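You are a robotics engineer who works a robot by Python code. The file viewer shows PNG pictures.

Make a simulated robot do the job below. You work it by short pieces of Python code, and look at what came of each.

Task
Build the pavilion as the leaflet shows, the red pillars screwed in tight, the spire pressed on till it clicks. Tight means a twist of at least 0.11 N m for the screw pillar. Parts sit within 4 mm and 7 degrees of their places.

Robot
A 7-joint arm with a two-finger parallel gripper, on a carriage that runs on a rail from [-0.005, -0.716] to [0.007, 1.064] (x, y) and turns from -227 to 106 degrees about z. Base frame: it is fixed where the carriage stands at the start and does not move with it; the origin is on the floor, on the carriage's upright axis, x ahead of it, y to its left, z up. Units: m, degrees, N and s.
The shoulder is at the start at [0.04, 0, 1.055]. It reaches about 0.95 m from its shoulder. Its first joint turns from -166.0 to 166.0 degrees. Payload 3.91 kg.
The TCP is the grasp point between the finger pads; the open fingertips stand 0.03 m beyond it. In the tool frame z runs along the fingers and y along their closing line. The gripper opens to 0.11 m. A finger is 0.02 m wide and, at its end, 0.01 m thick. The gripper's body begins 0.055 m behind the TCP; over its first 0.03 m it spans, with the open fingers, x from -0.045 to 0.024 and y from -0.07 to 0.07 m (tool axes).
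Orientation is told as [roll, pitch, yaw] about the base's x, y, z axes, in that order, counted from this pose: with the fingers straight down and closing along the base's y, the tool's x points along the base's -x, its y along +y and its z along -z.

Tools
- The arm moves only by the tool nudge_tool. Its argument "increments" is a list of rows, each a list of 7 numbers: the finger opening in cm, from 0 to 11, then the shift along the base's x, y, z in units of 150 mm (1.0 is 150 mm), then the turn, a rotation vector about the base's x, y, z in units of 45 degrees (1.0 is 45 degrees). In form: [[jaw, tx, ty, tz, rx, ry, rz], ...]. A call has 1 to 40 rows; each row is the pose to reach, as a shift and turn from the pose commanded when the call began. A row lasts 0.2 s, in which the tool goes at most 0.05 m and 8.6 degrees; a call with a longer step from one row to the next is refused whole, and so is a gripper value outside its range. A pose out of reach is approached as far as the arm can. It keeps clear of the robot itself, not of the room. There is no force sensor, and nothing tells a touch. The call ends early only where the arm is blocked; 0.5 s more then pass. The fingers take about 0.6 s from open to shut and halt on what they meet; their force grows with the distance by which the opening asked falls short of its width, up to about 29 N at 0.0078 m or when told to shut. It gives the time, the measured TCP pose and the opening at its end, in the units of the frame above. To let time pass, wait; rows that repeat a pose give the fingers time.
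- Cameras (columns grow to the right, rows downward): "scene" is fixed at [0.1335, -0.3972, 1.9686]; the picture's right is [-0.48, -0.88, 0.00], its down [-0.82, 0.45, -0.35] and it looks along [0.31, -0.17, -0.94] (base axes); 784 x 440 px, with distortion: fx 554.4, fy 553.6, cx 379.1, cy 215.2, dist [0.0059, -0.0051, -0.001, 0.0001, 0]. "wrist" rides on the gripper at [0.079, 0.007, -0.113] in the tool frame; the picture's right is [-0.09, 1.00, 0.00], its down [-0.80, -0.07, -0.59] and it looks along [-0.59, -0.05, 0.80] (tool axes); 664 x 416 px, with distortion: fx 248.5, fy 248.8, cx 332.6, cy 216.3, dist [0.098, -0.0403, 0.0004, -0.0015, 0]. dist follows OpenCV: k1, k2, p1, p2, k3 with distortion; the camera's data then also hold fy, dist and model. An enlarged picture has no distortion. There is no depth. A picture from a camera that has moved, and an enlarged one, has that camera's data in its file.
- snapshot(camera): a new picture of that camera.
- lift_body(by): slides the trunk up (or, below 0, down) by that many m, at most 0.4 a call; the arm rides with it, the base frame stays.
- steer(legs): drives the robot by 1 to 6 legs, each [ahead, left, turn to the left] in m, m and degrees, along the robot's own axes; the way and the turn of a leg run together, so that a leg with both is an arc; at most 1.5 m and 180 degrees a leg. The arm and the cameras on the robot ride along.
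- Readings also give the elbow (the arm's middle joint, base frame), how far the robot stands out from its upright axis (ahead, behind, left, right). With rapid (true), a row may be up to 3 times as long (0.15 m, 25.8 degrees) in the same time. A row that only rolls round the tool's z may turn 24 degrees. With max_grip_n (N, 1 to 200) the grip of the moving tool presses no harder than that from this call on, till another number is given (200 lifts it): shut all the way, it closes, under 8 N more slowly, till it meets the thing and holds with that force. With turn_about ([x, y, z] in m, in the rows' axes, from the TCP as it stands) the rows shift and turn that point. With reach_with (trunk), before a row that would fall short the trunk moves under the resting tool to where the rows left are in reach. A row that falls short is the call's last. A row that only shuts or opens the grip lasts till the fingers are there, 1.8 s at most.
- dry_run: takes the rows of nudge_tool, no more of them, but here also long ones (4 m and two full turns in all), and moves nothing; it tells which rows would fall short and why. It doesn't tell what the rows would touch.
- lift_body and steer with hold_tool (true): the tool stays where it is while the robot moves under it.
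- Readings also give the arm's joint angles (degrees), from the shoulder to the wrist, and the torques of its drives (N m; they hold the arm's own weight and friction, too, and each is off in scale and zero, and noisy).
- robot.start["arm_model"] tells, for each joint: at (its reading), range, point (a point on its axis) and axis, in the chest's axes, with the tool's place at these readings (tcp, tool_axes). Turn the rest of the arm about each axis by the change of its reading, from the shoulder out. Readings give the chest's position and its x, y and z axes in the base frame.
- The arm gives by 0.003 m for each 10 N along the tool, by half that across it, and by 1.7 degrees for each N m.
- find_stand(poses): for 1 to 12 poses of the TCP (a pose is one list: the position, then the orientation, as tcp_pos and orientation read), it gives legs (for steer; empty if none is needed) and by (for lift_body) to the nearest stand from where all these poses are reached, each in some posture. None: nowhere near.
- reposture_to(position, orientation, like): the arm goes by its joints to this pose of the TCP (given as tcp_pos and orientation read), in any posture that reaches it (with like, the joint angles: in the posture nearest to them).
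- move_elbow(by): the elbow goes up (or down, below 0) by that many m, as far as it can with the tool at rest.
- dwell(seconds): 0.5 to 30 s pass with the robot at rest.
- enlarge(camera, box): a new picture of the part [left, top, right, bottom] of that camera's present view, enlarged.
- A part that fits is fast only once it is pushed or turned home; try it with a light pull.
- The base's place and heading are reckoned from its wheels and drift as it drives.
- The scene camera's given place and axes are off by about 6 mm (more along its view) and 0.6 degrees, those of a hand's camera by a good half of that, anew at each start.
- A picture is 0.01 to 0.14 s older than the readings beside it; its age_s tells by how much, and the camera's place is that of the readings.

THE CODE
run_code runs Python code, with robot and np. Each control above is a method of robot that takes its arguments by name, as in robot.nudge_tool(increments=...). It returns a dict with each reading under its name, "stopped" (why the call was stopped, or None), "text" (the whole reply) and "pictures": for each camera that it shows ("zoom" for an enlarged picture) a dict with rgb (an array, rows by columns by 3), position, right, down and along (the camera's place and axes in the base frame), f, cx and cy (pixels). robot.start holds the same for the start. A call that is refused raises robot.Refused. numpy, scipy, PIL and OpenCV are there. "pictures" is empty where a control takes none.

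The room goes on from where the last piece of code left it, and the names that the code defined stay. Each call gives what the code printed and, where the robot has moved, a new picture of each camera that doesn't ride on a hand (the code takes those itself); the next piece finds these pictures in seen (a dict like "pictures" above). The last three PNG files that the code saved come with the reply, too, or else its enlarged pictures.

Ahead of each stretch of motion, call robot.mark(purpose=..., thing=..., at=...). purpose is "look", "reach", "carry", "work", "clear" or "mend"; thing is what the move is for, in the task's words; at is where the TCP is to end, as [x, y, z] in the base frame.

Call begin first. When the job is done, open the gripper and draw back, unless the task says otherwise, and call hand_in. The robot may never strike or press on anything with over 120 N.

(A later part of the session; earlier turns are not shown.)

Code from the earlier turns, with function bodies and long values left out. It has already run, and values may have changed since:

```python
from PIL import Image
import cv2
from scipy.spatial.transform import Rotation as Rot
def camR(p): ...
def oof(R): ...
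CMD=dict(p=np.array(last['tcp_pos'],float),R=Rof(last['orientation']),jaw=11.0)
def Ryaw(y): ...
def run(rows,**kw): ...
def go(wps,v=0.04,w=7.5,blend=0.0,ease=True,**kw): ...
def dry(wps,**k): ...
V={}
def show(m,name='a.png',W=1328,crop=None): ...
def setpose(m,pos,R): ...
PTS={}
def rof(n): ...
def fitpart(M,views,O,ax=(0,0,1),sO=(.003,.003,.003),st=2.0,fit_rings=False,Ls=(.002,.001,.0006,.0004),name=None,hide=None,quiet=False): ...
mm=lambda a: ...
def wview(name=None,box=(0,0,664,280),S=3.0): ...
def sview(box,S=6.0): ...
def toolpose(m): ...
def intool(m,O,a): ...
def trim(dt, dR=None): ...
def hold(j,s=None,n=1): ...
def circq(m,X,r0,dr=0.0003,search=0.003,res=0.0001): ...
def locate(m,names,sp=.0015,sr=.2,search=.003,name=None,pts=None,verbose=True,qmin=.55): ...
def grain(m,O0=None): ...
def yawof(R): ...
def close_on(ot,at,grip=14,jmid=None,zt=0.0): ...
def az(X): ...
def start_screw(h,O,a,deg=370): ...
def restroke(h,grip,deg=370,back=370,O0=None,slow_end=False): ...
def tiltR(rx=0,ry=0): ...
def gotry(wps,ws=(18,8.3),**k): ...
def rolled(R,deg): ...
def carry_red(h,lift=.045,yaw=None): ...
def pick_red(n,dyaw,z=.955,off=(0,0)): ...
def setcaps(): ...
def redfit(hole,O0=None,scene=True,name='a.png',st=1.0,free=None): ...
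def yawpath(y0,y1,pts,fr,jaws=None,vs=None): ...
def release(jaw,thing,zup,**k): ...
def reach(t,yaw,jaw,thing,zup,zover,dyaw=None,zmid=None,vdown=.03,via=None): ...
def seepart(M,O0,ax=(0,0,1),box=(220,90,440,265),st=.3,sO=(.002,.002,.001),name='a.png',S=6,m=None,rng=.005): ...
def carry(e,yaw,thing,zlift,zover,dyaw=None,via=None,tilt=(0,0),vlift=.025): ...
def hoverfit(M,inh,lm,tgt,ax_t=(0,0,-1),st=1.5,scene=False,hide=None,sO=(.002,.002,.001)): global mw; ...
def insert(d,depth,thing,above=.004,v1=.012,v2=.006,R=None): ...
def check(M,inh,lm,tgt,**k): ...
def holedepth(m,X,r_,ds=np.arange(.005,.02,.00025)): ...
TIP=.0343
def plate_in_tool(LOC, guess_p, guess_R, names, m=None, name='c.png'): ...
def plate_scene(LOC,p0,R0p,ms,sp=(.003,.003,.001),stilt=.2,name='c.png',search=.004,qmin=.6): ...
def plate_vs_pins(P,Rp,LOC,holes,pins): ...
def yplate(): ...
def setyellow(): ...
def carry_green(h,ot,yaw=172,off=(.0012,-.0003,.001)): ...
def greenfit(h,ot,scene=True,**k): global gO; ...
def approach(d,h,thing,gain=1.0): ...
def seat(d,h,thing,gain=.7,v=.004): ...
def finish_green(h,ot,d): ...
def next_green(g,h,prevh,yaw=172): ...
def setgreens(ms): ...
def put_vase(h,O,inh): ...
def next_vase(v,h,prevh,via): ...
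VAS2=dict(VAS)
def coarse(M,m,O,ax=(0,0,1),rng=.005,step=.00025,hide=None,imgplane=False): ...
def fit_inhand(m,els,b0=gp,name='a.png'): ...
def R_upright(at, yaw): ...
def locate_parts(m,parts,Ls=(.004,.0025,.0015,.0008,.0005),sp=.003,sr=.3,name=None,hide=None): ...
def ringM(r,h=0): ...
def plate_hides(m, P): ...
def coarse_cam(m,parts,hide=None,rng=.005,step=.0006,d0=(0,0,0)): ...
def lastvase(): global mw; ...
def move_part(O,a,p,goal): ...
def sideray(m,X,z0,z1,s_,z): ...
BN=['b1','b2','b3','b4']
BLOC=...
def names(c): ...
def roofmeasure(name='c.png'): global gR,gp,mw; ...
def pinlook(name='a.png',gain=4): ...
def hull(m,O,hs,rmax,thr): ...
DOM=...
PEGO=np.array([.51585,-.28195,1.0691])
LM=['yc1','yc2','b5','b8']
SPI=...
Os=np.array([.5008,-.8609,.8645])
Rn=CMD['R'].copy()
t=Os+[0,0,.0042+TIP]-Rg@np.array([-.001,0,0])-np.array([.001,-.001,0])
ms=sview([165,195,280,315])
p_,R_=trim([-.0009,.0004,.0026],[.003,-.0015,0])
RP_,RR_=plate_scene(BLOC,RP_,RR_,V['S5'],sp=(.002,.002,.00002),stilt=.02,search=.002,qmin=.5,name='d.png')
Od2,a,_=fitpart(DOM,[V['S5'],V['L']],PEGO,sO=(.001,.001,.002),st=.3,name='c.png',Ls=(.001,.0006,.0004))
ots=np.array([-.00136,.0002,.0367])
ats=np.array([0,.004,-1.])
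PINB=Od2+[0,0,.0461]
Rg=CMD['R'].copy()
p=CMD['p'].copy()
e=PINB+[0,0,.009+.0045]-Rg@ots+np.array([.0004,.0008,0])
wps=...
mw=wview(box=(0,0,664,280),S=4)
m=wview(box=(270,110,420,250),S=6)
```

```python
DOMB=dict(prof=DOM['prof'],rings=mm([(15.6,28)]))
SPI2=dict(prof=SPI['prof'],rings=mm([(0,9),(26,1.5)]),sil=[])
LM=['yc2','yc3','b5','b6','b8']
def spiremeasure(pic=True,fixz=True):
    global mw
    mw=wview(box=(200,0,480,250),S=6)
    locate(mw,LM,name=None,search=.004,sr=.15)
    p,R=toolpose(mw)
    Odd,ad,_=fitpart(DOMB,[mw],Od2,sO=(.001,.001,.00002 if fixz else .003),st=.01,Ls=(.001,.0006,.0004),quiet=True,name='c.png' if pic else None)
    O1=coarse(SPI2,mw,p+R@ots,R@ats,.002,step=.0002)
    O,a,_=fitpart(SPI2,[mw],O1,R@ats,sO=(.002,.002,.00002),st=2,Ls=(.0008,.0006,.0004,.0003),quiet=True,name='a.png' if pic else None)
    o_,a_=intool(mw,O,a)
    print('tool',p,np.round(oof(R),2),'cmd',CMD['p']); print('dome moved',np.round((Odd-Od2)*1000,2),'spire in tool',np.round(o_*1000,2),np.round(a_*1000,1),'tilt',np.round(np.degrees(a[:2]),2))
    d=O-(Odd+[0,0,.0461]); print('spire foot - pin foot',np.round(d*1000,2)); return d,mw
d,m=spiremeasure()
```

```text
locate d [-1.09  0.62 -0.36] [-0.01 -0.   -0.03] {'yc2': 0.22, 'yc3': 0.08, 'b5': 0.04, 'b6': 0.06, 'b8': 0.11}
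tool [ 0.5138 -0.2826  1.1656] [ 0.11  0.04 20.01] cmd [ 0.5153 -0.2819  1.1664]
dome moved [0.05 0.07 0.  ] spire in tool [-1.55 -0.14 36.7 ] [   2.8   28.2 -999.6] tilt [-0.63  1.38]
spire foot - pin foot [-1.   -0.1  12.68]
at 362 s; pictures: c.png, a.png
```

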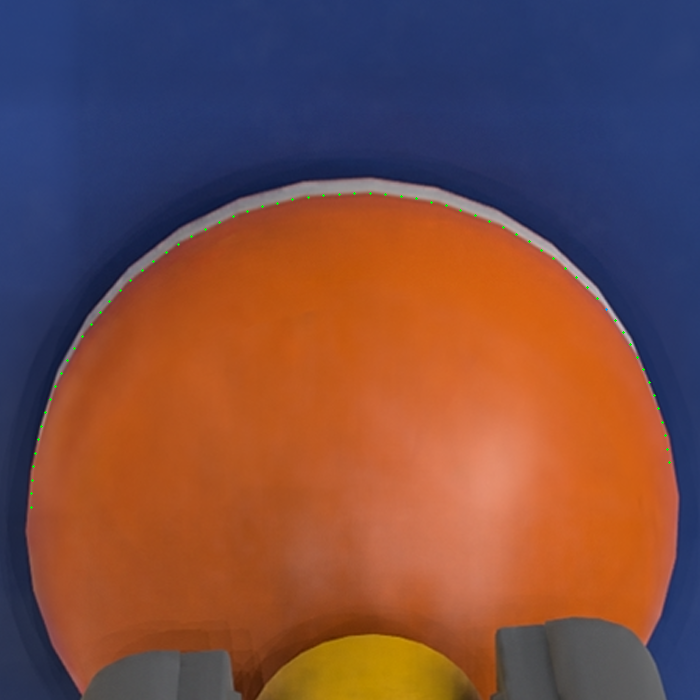

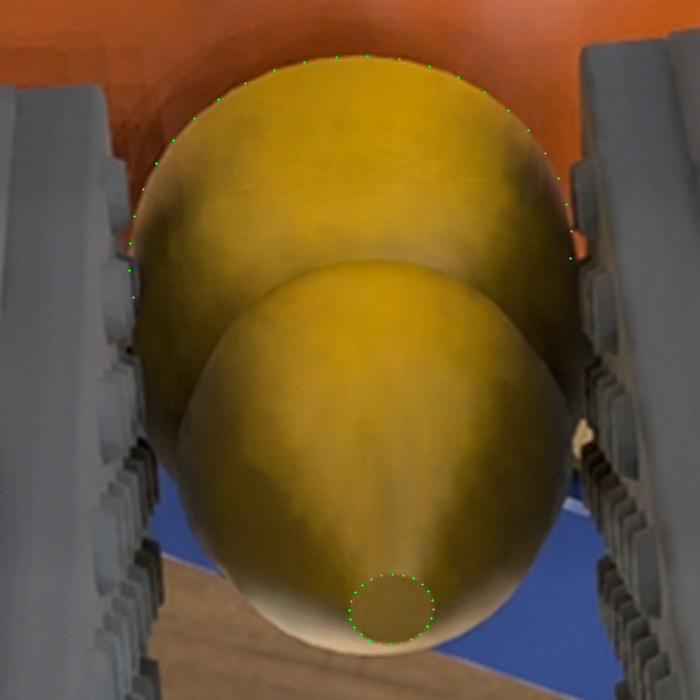

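```python
ots=np.array([-.00155,-.00014,.0367]); ats=np.array([.0028,.0282,-1.])
Rn=Rot.from_rotvec(np.radians([1.3,.6,0])).as_matrix()@CMD['R']
e=CMD['p']+CMD['R']@ots-Rn@ots+[.0009,.0001,-.002]
robot.mark(purpose='carry',thing='yellow spire',at=[float(x) for x in e])
go([(e,Rn,0)],v=.004)
d,m=spiremeasure()
```

```text
t 362.6 p [0.5165, -0.2842, 1.1658] o [1.2, 0.2, 20.0] gap 0.0171 stop None
  q [-26.7, 23.7, 2.5, 75.1, 0.3, 81.4, 8.6] tau [-0.54, -20.81, 0.84, -8.22, 0.0, -0.04, -0.26]
  err mm [-0.1 -1.6  1.4] deg [-0.11  0.14  0.  ]
locate d [-0.14 -0.    0.09] [0.19 0.14 0.18] {'yc2': 0.25, 'yc3': 0.18, 'b5': 0.17, 'b6': 0.18, 'b8': 0.13}
tool [ 0.5156 -0.2837  1.1642] [ 1.37  0.4  20.22] cmd [ 0.5166 -0.2826  1.1644]
dome moved [0.07 0.02 0.  ] spire in tool [-1.55 -0.15 36.7 ] [   2.7   28.3 -999.6] tilt [0.14 0.33]
spire foot - pin foot [ 0.21 -0.45 11.33]
at 363 s; pictures: scene, c.png, a.png
```

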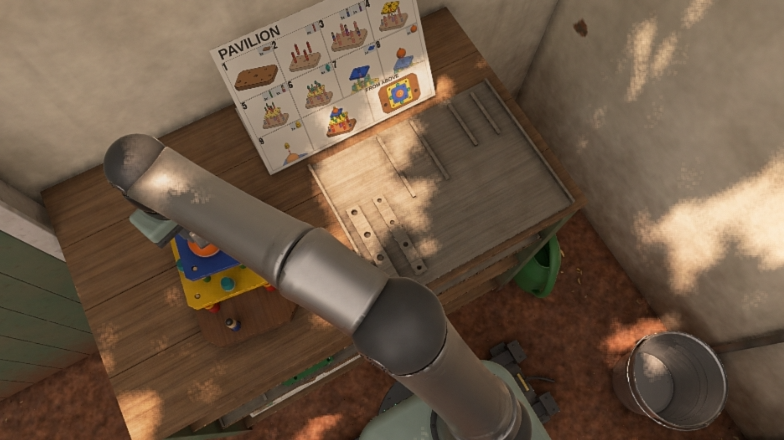

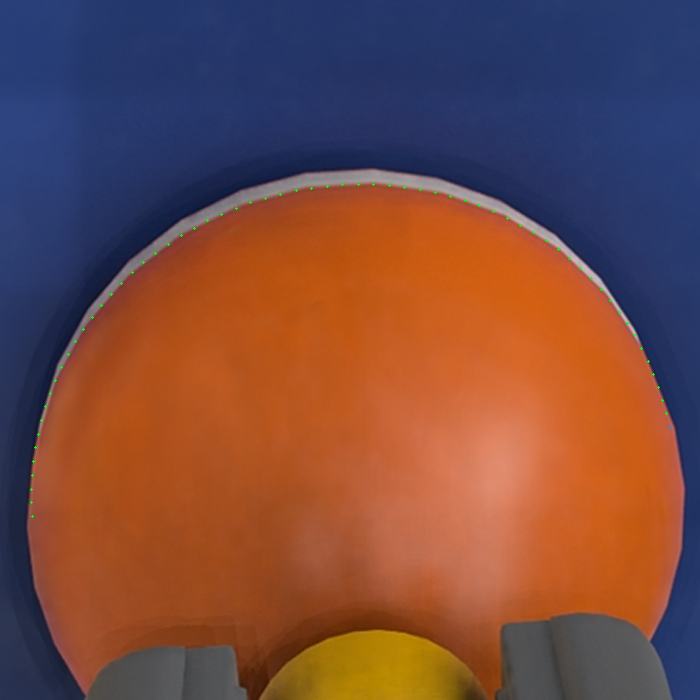

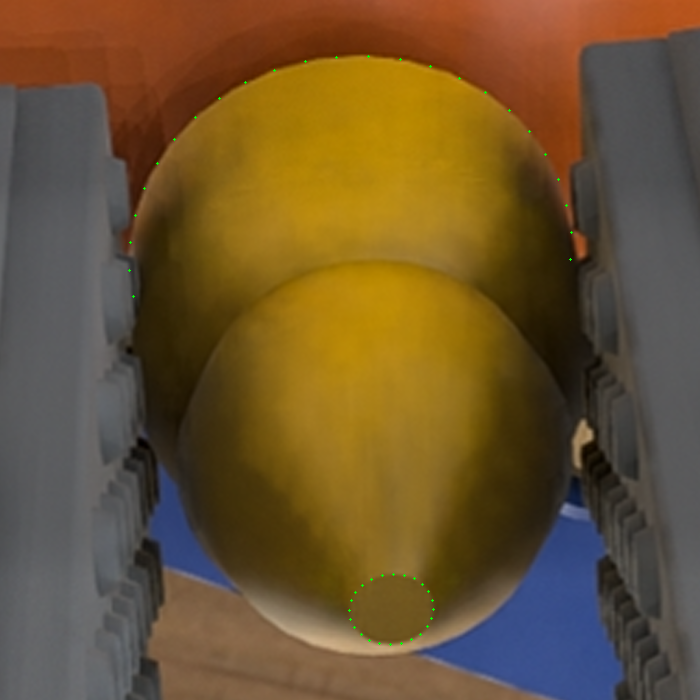

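```python
z_free=CMD['p'][2]; h_free=d[2]
p=CMD['p'].copy(); e=p+[-.0001,.0004,-.0113]
robot.mark(purpose='work',thing='yellow spire',at=[float(x) for x in e])
go([(p+[-.0001,.0004,-.002],None,0,.002),(e,None,0,.0025)])
d,m=spiremeasure()
```

```text
t 364.2 p [0.5173, -0.2838, 1.1548] o [1.3, 0.3, 20.0] gap 0.0171 stop None
  q [-26.7, 23.8, 2.5, 76.6, 0.3, 79.7, 8.7] tau [-0.59, -20.0, 1.61, -7.76, 0.0, 0.06, -0.26]
  err mm [ 0.8 -1.6  1.7] deg [-0.05  0.27  0.  ]
locate d [-1.51  1.1  -0.67] [-0.08  0.02  0.09] {'yc2': 0.27, 'yc3': 0.06, 'b5': 0.06, 'b6': 0.07, 'b8': 0.1}
tool [ 0.5152 -0.2831  1.1538] [ 1.23  0.29 20.01] cmd [ 0.5165 -0.2822  1.1531]
dome moved [-0.06 -0.07  0.  ] spire in tool [-1.57 -0.14 36.7 ] [   3.3   28.2 -999.6] tilt [-0.03  0.39]
spire foot - pin foot [0.06 0.14 0.89]
at 364 s; pictures: scene, c.png, a.png
```

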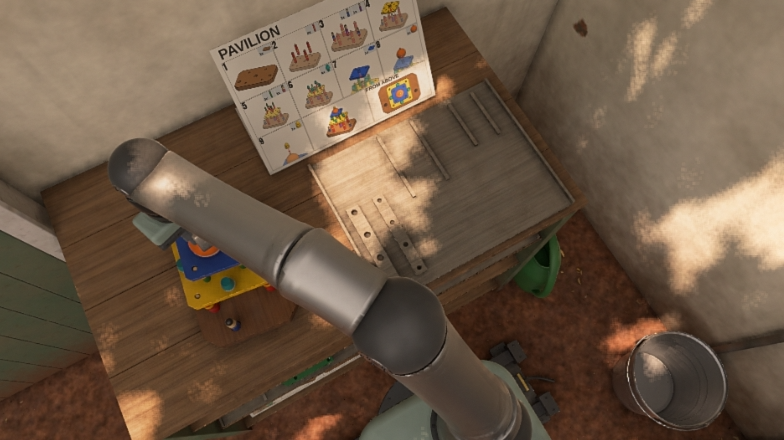

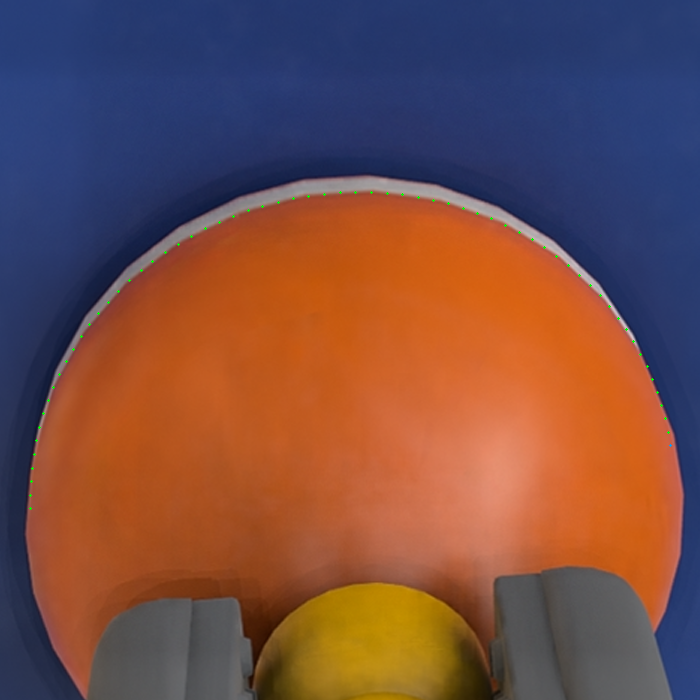

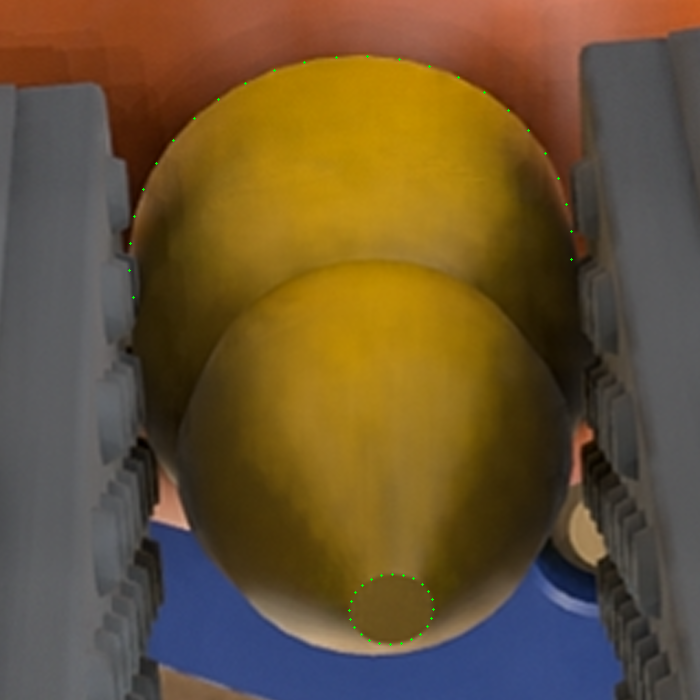

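```python
V['P0']=m; P_touch=CMD['p'].copy()
e=CMD['p']+[0,0,-.004]
robot.mark(purpose='work',thing='yellow spire',at=[float(x) for x in e])
try:
    go([(e,None,0)],v=.002)
except RuntimeError as ex: print(ex)
d,m=spiremeasure(); V['P1']=m
```

```text
t 365.0 p [0.5174, -0.2837, 1.1547] o [1.4, 0.1, 20.0] gap 0.0171 stop None
  q [-26.7, 23.8, 2.5, 76.7, 0.4, 79.5, 8.6] tau [-1.25, -14.34, 1.72, -5.72, -0.03, -0.09, -0.17]
  err mm [ 0.9 -1.5  5.6] deg [0.11 0.11 0.  ]
locate d [-2.75 -0.08 -0.12] [-0.   -0.1   0.09] {'yc2': 0.29, 'yc3': 0.08, 'b5': 0.06, 'b6': 0.05, 'b8': 0.1}
tool [ 0.515  -0.2835  1.1536] [ 1.41 -0.05 19.98] cmd [ 0.5165 -0.2822  1.1491]
dome moved [-0.09 -0.15  0.  ] spire in tool [-1.57 -0.12 36.7 ] [   3.2   25.  -999.7] tilt [-0.22 -0.06]
spire foot - pin foot [0.05 0.07 0.72]
at 365 s; pictures: scene, c.png, a.png
```

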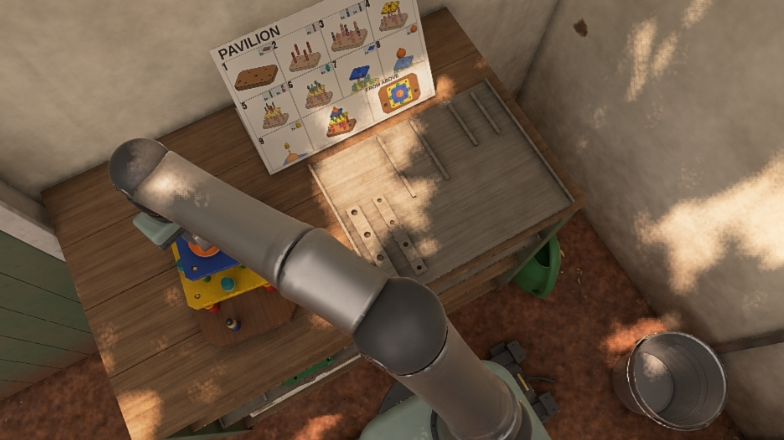

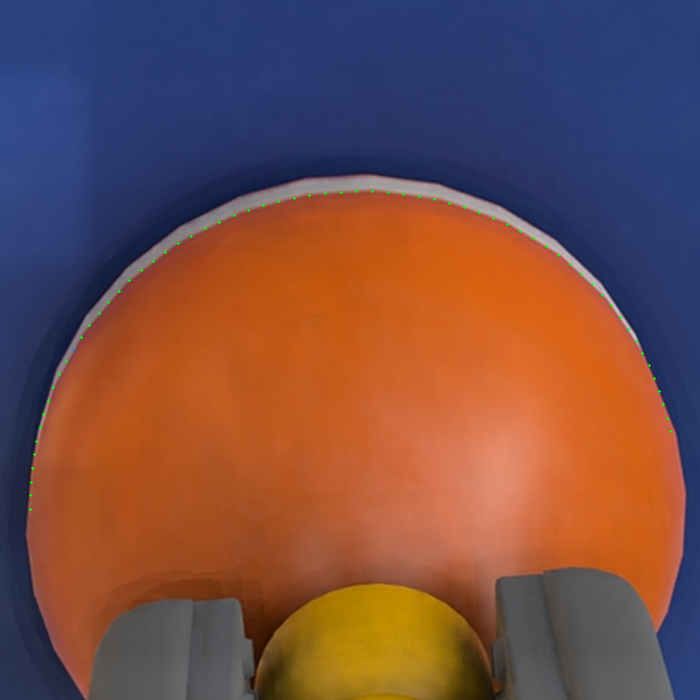

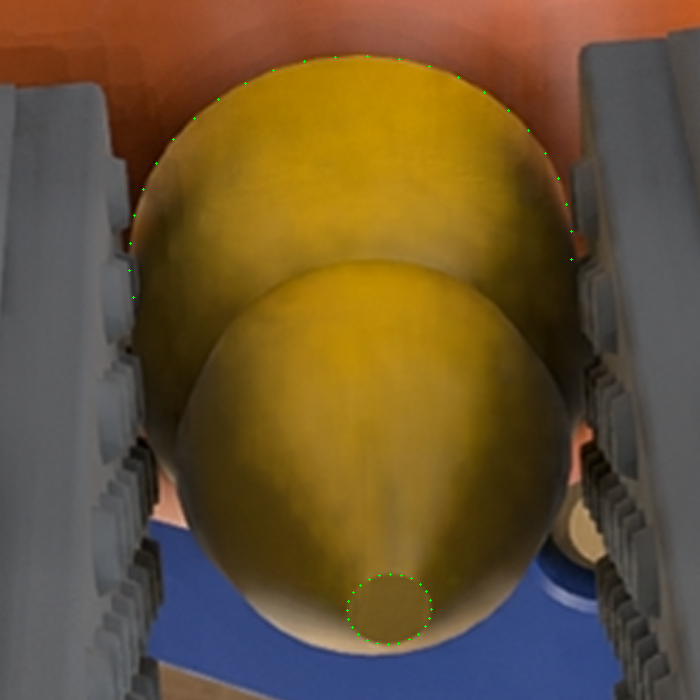

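```python
e=CMD['p']+[0,0,-.004]
robot.mark(purpose='work',thing='yellow spire',at=[float(x) for x in e])
try:
    go([(e,None,0)],v=.002)
except RuntimeError as ex: print(ex)
d,m=spiremeasure(); V['P2']=m
```

```text
t 365.8 p [0.5181, -0.2843, 1.1546] o [1.3, -0.3, 19.9] gap 0.0171 stop None
  q [-26.7, 23.7, 2.5, 76.9, 0.3, 79.1, 8.7] tau [-1.62, -9.9, 1.48, -3.13, -0.11, -0.11, -0.22]
  err mm [ 1.6 -2.1  9.5] deg [ 0.16 -0.3  -0.1 ]
locate d [-2.86 -0.49 -0.44] [ 0.01 -0.11 -0.02] {'yc2': 0.33, 'yc3': 0.07, 'b5': 0.1, 'b6': 0.09, 'b8': 0.13}
tool [ 0.5148 -0.2835  1.1532] [ 1.36 -0.33 19.91] cmd [ 0.5165 -0.2822  1.1451]
dome moved [-0.09 -0.14  0.  ] spire in tool [-1.7 -0.1 36.7] [  -7.2   21.2 -999.7] tilt [ 0.12 -0.11]
spire foot - pin foot [0.22 0.14 0.3 ]
at 366 s; pictures: scene, c.png, a.png
```

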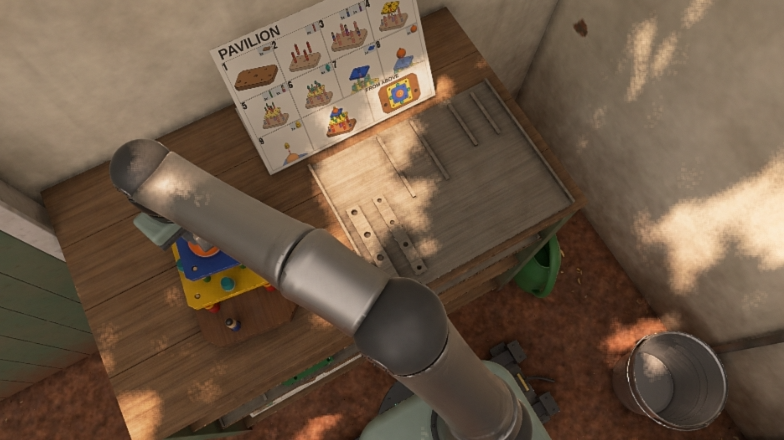

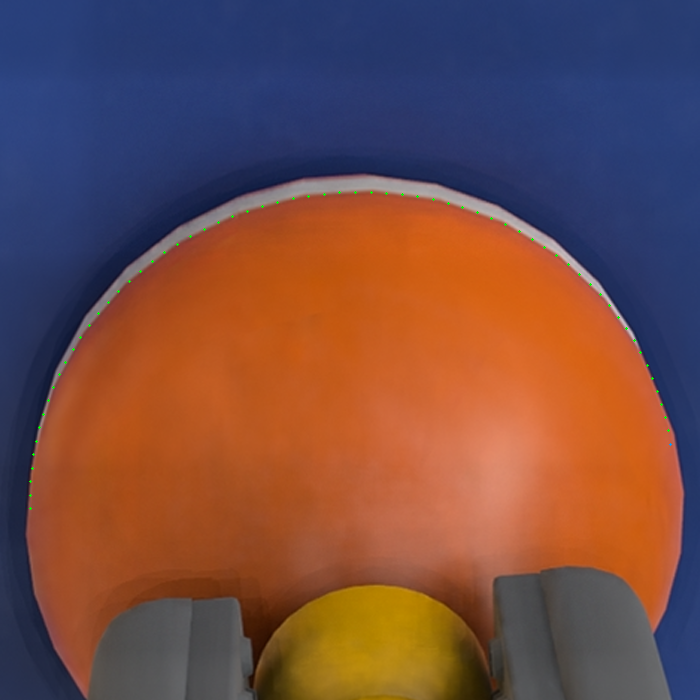

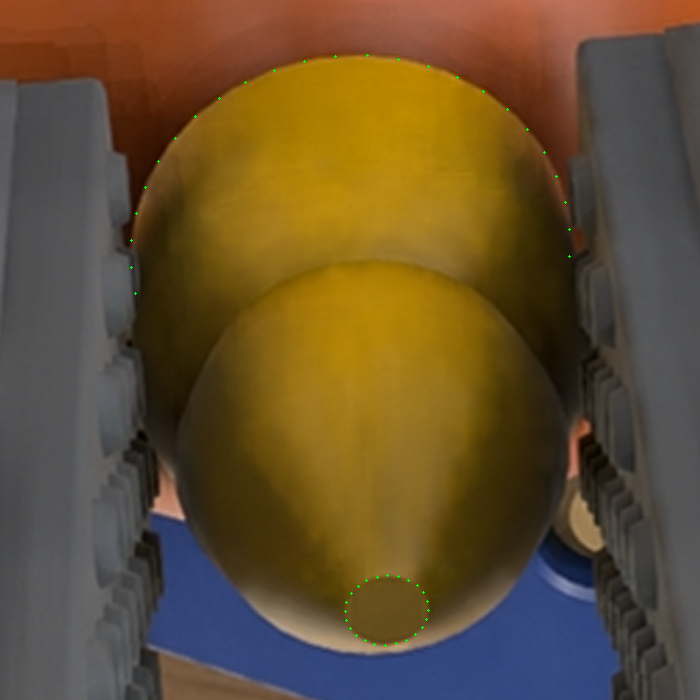

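```python
e=P_touch+[0,0,.0038]
robot.mark(purpose='work',thing='yellow spire',at=[float(x) for x in e])
go([(e,None,0)],v=.003)
d,m=spiremeasure(fixz=False); V['P3']=m
def cmp(ks,name='b.png',box=(270,110,420,250)):
    ims=[]
    for k in ks:
        mm_=V[k]; H_,W_=mm_['rgb'].shape[:2]; ims.append(cv2.resize(mm_['rgb'][int(H_*.45):,int(W_*.27):int(W_*.8)],None,fx=.78,fy=.78,interpolation=cv2.INTER_AREA))
    Image.fromarray(np.hstack(ims)).save(name)
cmp(['P2','P3'])
```

```text
t 367.2 p [0.5178, -0.283, 1.1577] o [1.5, 0.3, 20.0] gap 0.0171 stop None
  q [-26.6, 23.8, 2.5, 76.0, 0.3, 80.2, 8.6] tau [-1.13, -21.13, 1.27, -8.56, -0.05, 0.03, -0.2]
  err mm [ 1.3 -0.8  0.8] deg [ 0.14  0.33 -0.  ]
locate d [-3.1  -0.67 -0.93] [ 0.09 -0.34 -0.02] {'yc2': 0.48, 'yc3': 0.07, 'b5': 0.09, 'b6': 0.07, 'b8': 0.18}
tool [ 0.5153 -0.2833  1.1565] [ 1.39 -0.09 19.95] cmd [ 0.5165 -0.2822  1.1569]
dome moved [ 0.07  0.16 -1.19] spire in tool [-1.71 -0.1  36.7 ] [  -7.6   20.4 -999.8] tilt [ 0.4  -0.09]
spire foot - pin foot [ 0.4  -0.01  4.76]
at 367 s; pictures: scene, c.png, a.png, b.png
```

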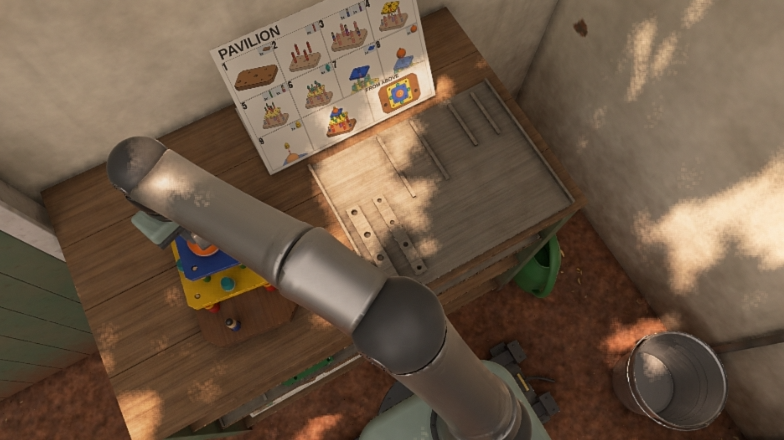

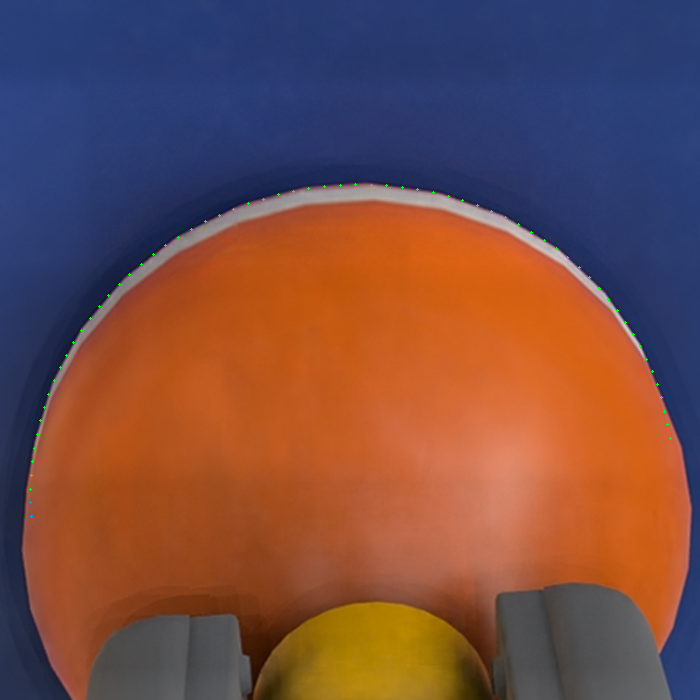

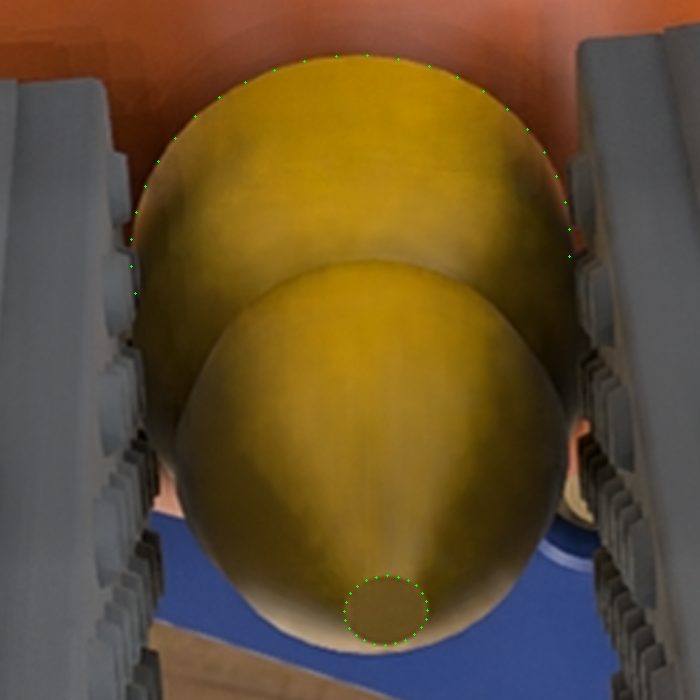

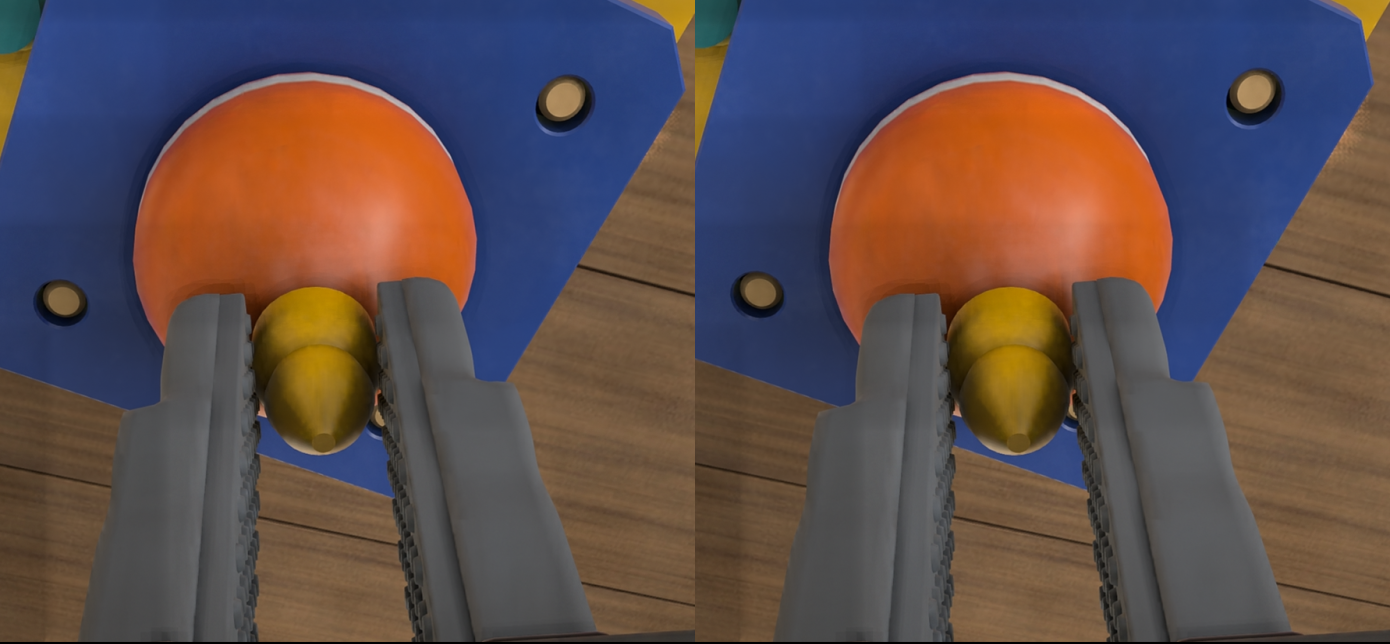

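```python
for k in ['P1','P2','P3']:
    m=V[k]; p,R=toolpose(m)
    O0=Od2+[0,0,.003 if k=='P3' else 0]
    Odd,ad,_=fitpart(DOMB,[m],O0,sO=(.0002,.0002,.003),st=.01,Ls=(.0006,.0004),quiet=True)
    print(k,'dome rise',np.round((Odd-Od2)*1000,2),'dome in tool',np.round(R.T@(Odd-p)*1000,2))
e=P_touch+[0,0,-.0006]
robot.mark(purpose='work',thing='yellow spire',at=[float(x) for x in e])
go([(e,None,0)],v=.002)
d,m=spiremeasure(pic=False); V['P4']=m
```

```text
P1 dome rise [-0.15 -0.17  0.25] dome in tool [-1.4  -1.33 83.26]
P2 dome rise [-0.13 -0.16  0.18] dome in tool [-1.12 -1.25 82.9 ]
P3 dome rise [-0.08  0.03  3.83] dome in tool [-1.08 -1.14 82.53]
t 368.1 p [0.518, -0.2829, 1.1543] o [1.4, 0.2, 20.0] gap 0.0171 stop None
  q [-26.6, 23.8, 2.6, 76.6, 0.3, 79.5, 8.6] tau [-0.8, -19.64, 1.27, -7.39, -0.1, -0.07, -0.16]
  err mm [ 1.5 -0.7  1.8] deg [0.08 0.21 0.  ]
locate d [-1.52  0.06  0.37] [ 0.04 -0.13 -0.02] {'yc2': 0.43, 'yc3': 0.06, 'b5': 0.07, 'b6': 0.09, 'b8': 0.16}
tool [ 0.515  -0.2831  1.1532] [ 1.26 -0.06 19.97] cmd [ 0.5165 -0.2822  1.1525]
dome moved [-0.09  0.14  0.  ] spire in tool [-1.71 -0.11 36.7 ] [  -7.5   20.7 -999.8] tilt [0.37 0.05]
spire foot - pin foot [0.29 0.11 0.35]
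at 368 s; pictures: scene, 2082_zoom.png, 2083_zoom.png, 2084_zoom.png
```

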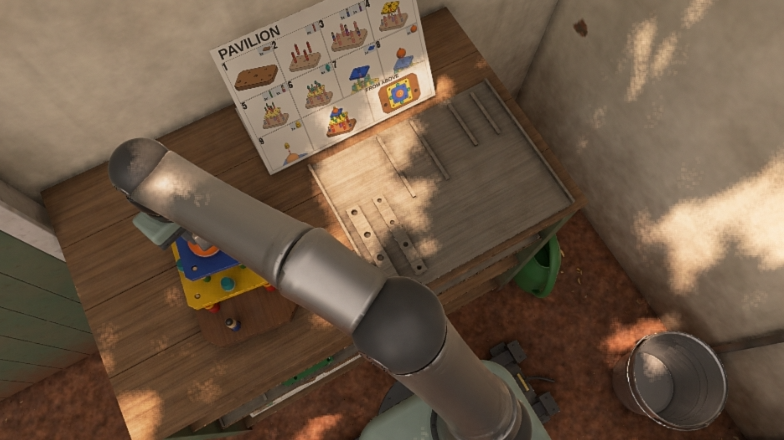

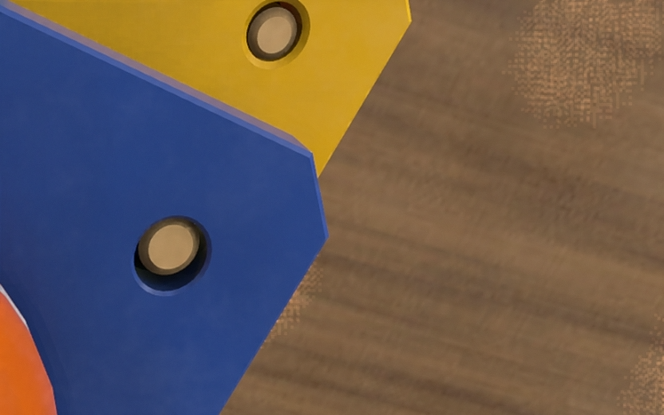

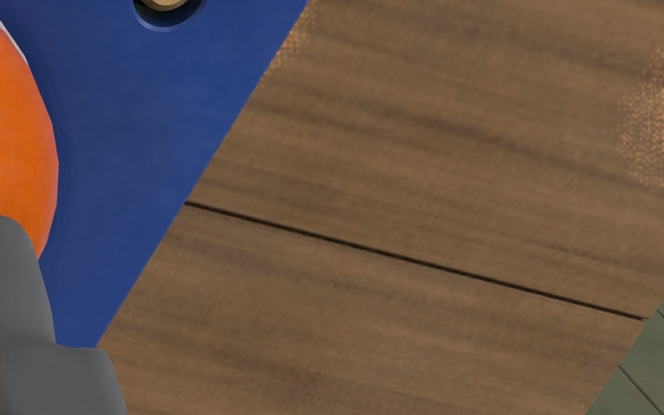

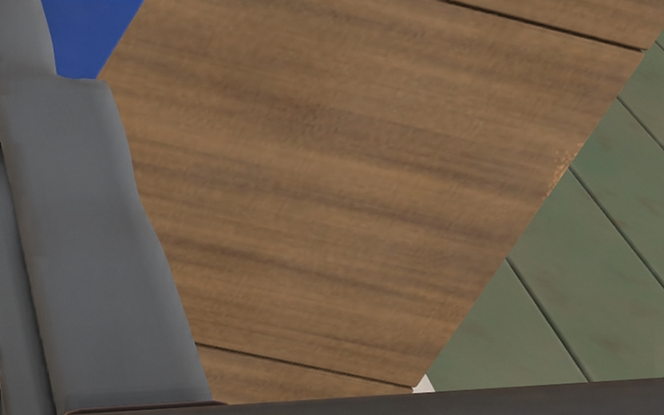

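```python
p=CMD['p'].copy(); e=np.array([.43,-.50,1.25])
robot.mark(purpose='clear',thing='yellow spire',at=[float(x) for x in e])
run(hold(4.5))
wps=[(p+[0,0,.06],CMD['R'],6.0,.025),(e,Ryaw(20),8.0,.04)]
dry(wps,blend=.7); go(wps,blend=.7)
ms=sview([155,185,305,355]); show(ms,'a.png',1000); V['S6']=ms
mw=wview(box=(0,0,664,416),S=3); show(mw,'b.png')
```

```text
t 368.8 p [0.5174, -0.2843, 1.1525] o [1.4, 0.2, 20.0] gap 0.0451 stop None
  q [-26.6, 23.8, 2.5, 76.8, 0.3, 79.4, 8.6] tau [-0.85, -19.8, 1.38, -8.21, -0.02, -0.05, -0.27]
  err mm [ 0.9 -2.1  0. ] deg [0.08 0.21 0.  ]
11 rows; every row is in reach
t 371.4 p [0.432, -0.5029, 1.2521] o [0.0, 0.1, 20.1] gap 0.0798 stop None
  q [-11.7, -0.1, -5.0, 92.5, 0.0, 87.6, -13.6] tau [-1.12, -11.37, 1.13, -8.21, -0.09, 0.02, -0.23]
  err mm [ 2.  -2.9  2.1] deg [-0.03  0.09  0.1 ]
at 371 s; pictures: scene, a.png, b.png
```

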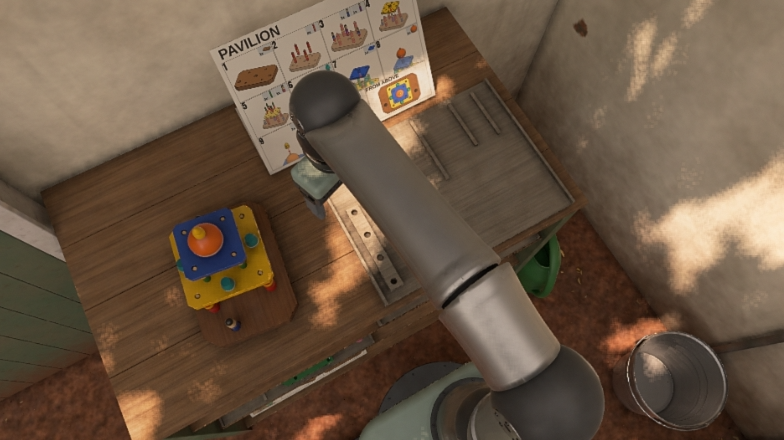

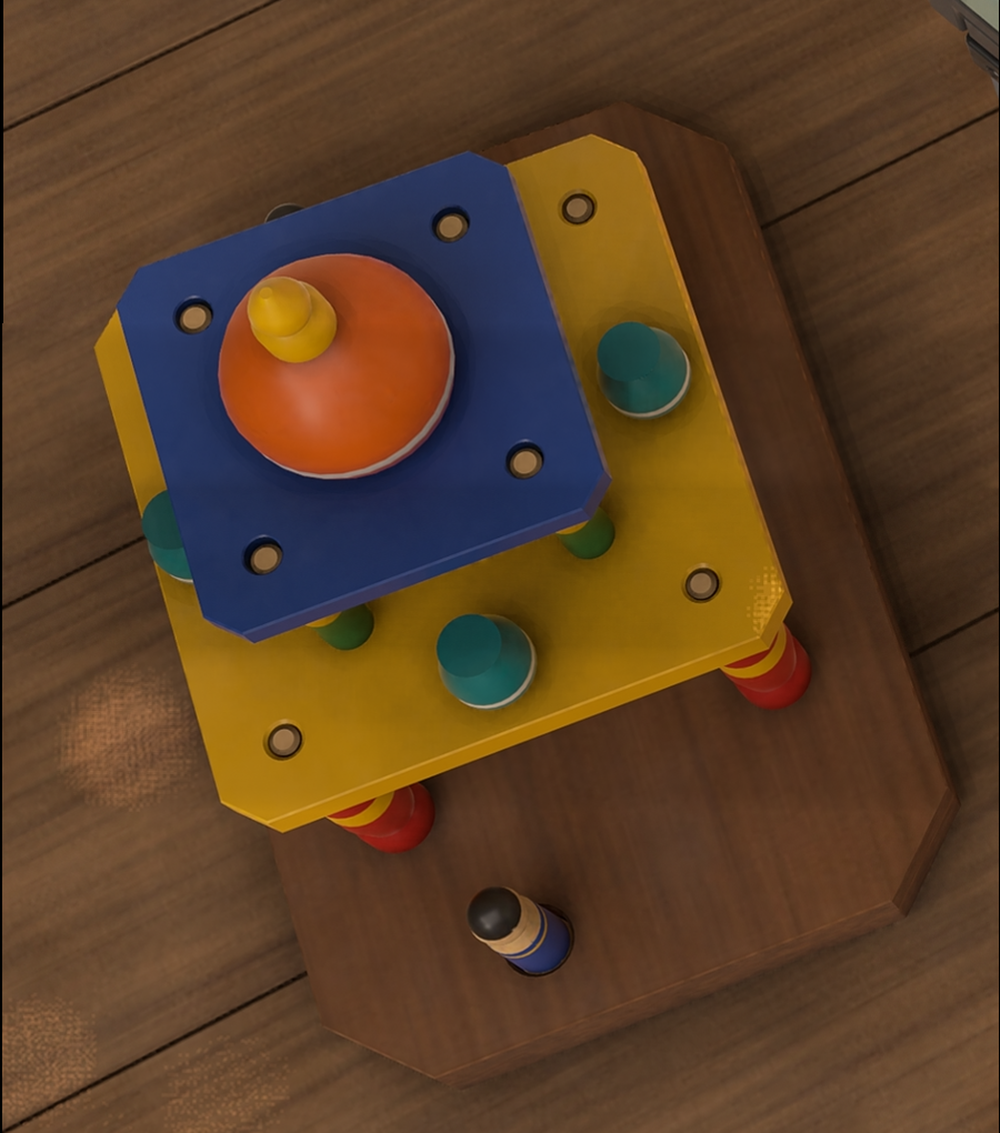

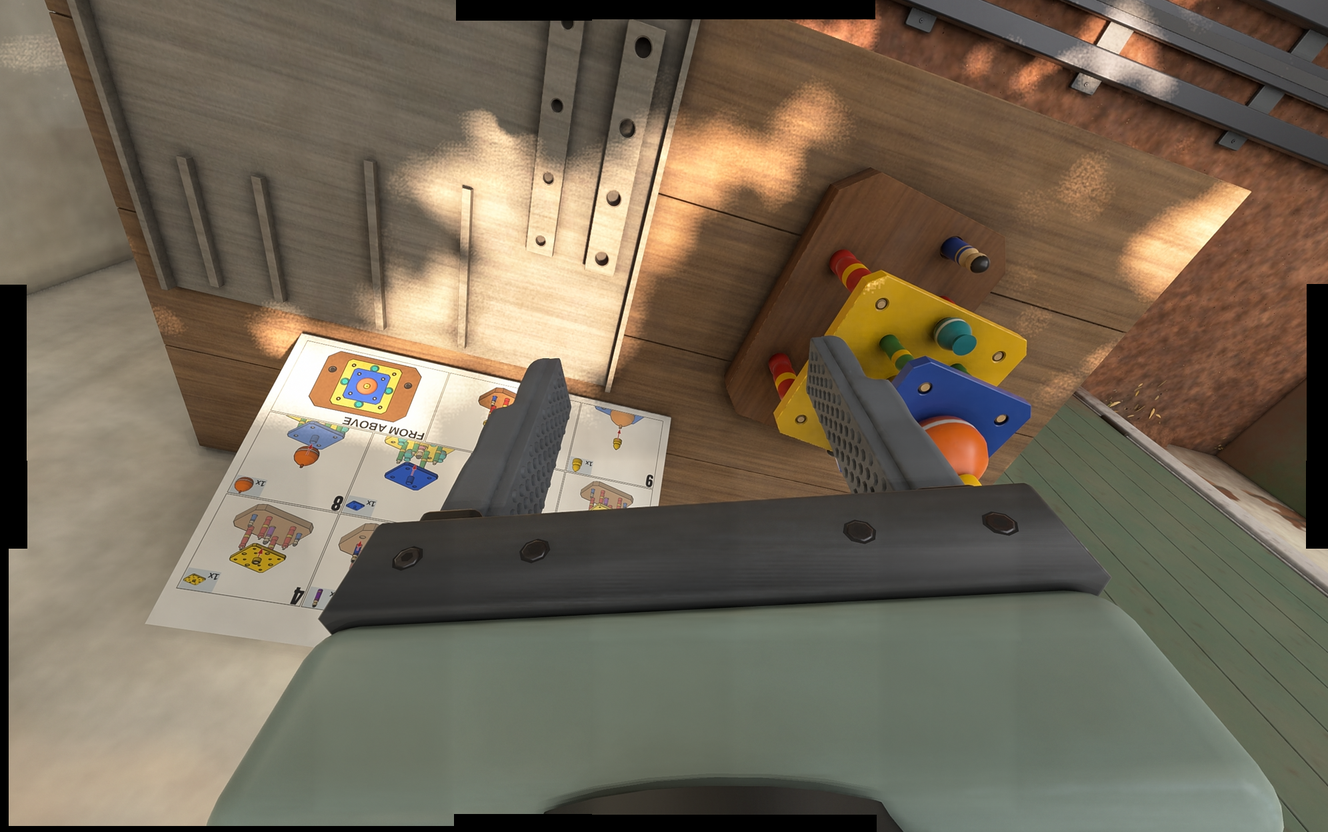

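```python
ms=V['S6']
RP3,RR3=plate_scene(BLOC,RP_,RR_,ms,sp=(.002,.002,.00002),stilt=.02,search=.002,qmin=.5,name='d.png')
Odd,ad,_=fitpart(dict(prof=DOM['prof'],rings=mm([(11.5,28),(15.6,28)])),[ms],Od2,sO=(.001,.001,.00002),st=.01,Ls=(.001,.0006,.0004),quiet=True)
print('dome vs before',np.round((Odd-Od2)*1000,2))
O,a,_=fitpart(SPI,[ms],Odd+[0,0,.0461],sO=(.0001,.0001,.003),st=2,Ls=(.001,.0006,.0004),name='a.png'); print('spire foot - pin foot',np.round((O-Odd-[0,0,.0461])*1000,2))
for n in ['yv2','yv3']:
    O0=PTS[n]+[0,0,-.0087]
    O,a,_=fitpart(VAS2,[ms],O0,sO=(.002,.002,.00002),st=1,Ls=(.001,.0006,.0004),quiet=True,hide=lambda m,P:P[:,2]<1.005); print(n,np.round((O-O0)*1000,2),np.round(np.degrees(a[:2]),2))
for n in ['yc1','yc2','yc3']:
    Y,rr,vis,q=circq(ms,PTS[n],rof(n)); print(n,np.round((Y-PTS[n])*1000,2))
```

```text
d [ 0.21  0.08 -0.  ] [0.  0.  0.1] sd [0.03 0.02 0.02] {'b1': 0.02, 'b2': 0.03, 'b3': 0.02, 'b4': 0.02}
dome vs before [0.03 0.18 0.  ]
O [ 516.271  -281.9608 1118.1531] ax(deg) [-0.89 -0.04 57.29] sd [0.1  0.06 0.33] [0.26 0.37]
spire foot - pin foot [ 0.01 -0.03  1.96]
yv2 [-0.78 -0.34  0.  ] [0.11 0.05]
yv3 [-0.05 -0.38  0.  ] [-0.05  0.05]
yc1 [-0.56  0.03  0.  ]
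yc2 [-0.09  0.16  0.  ]
yc3 [-0.18  0.19  0.  ]
at 371 s; pictures: d.png, a.png
```

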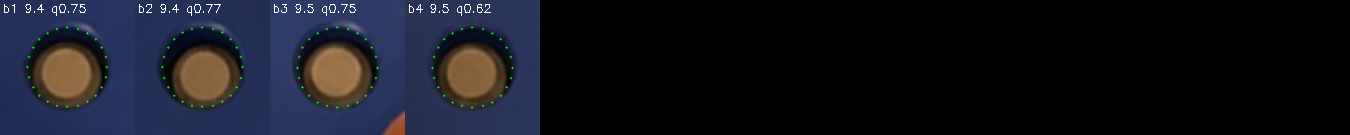

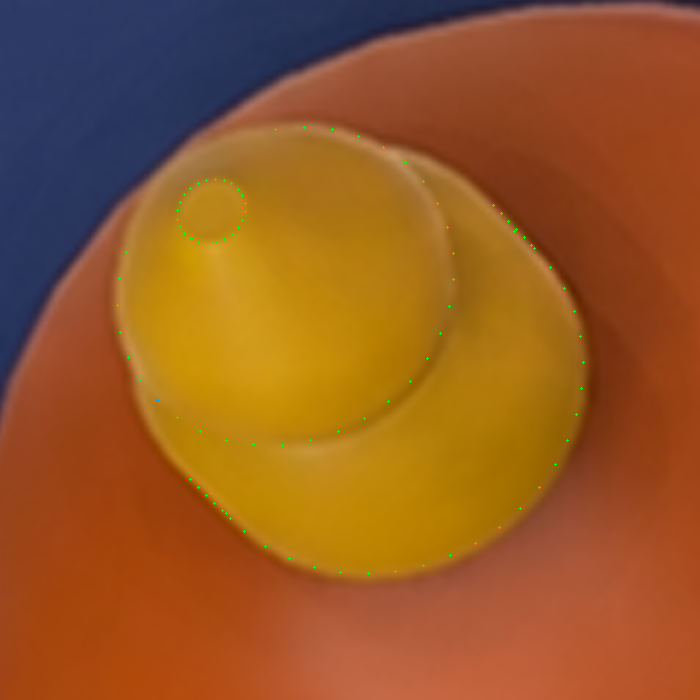

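```python
O,a,_=fitpart(SPI2,[V['S6'],V['P4']],Odd+[0,0,.047],sO=(.002,.002,.003),st=1,Ls=(.001,.0006,.0004),name='a.png'); print('spire foot - pin foot',np.round((O-Odd-[0,0,.0461])*1000,2))
for k in ['P0','P1','P2','P4']:
    m=V[k]; Odk,_,_=fitpart(DOMB,[m],Od2,sO=(.001,.001,.00002),st=.01,Ls=(.001,.0006,.0004),quiet=True)
    O,a,_=fitpart(SPI2,[m],Odk+[0,0,.0468],sO=(.00002,.00002,.003),st=2,Ls=(.001,.0006,.0004),quiet=True); print(k,np.round((O-Odk-[0,0,.0461])*1000,2),np.round(np.degrees(a[:2]),2))
```

```text
O [ 516.5728 -281.8256 1116.309 ] ax(deg) [ 0.39  0.12 57.29] sd [0.19 0.08 0.44] [0.13 0.23]
spire foot - pin foot [0.31 0.1  0.11]
P0 [-0.    0.01  1.21] [-0.31  0.53]
P1 [-0.    0.01  0.9 ] [-0.36 -0.01]
P2 [-0.   0.   0.9] [-0.22 -0.13]
P4 [-0.    0.    1.03] [ 0.07 -0.08]
at 371 s; pictures: a.png
```

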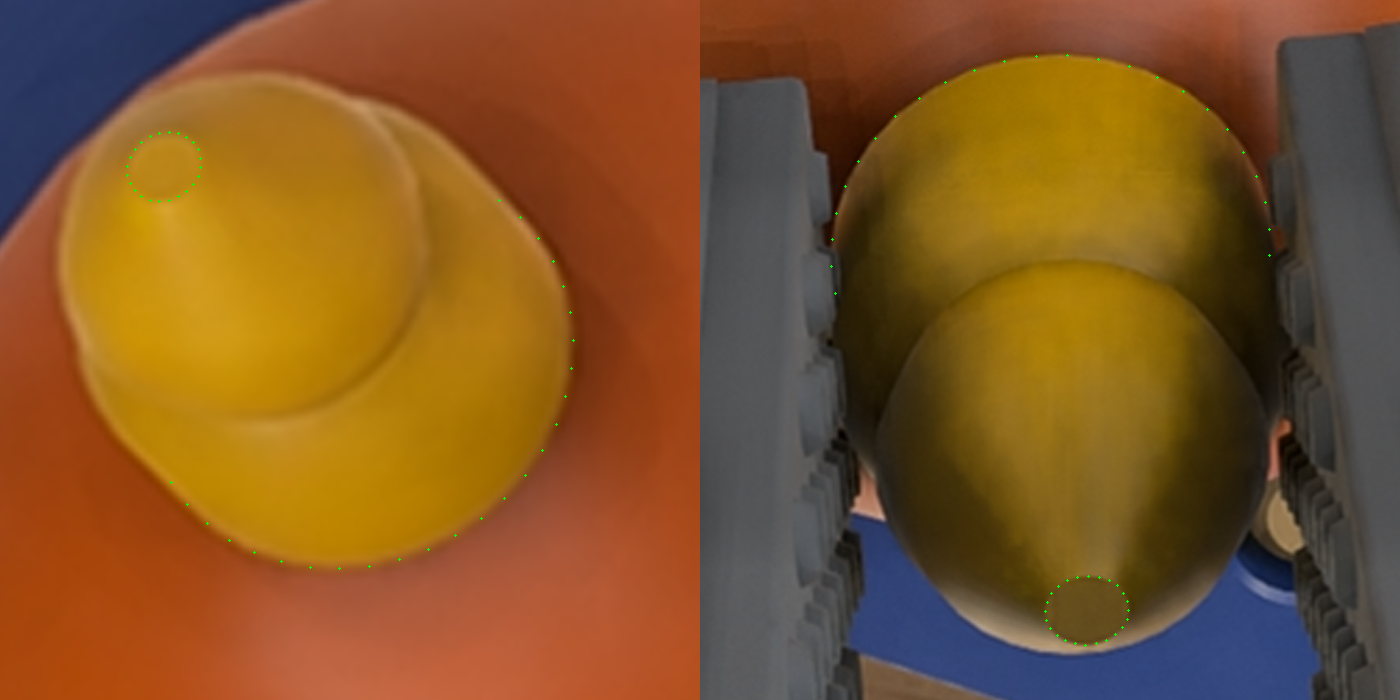

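Request:
hand_in()

```text
Handed in.
```

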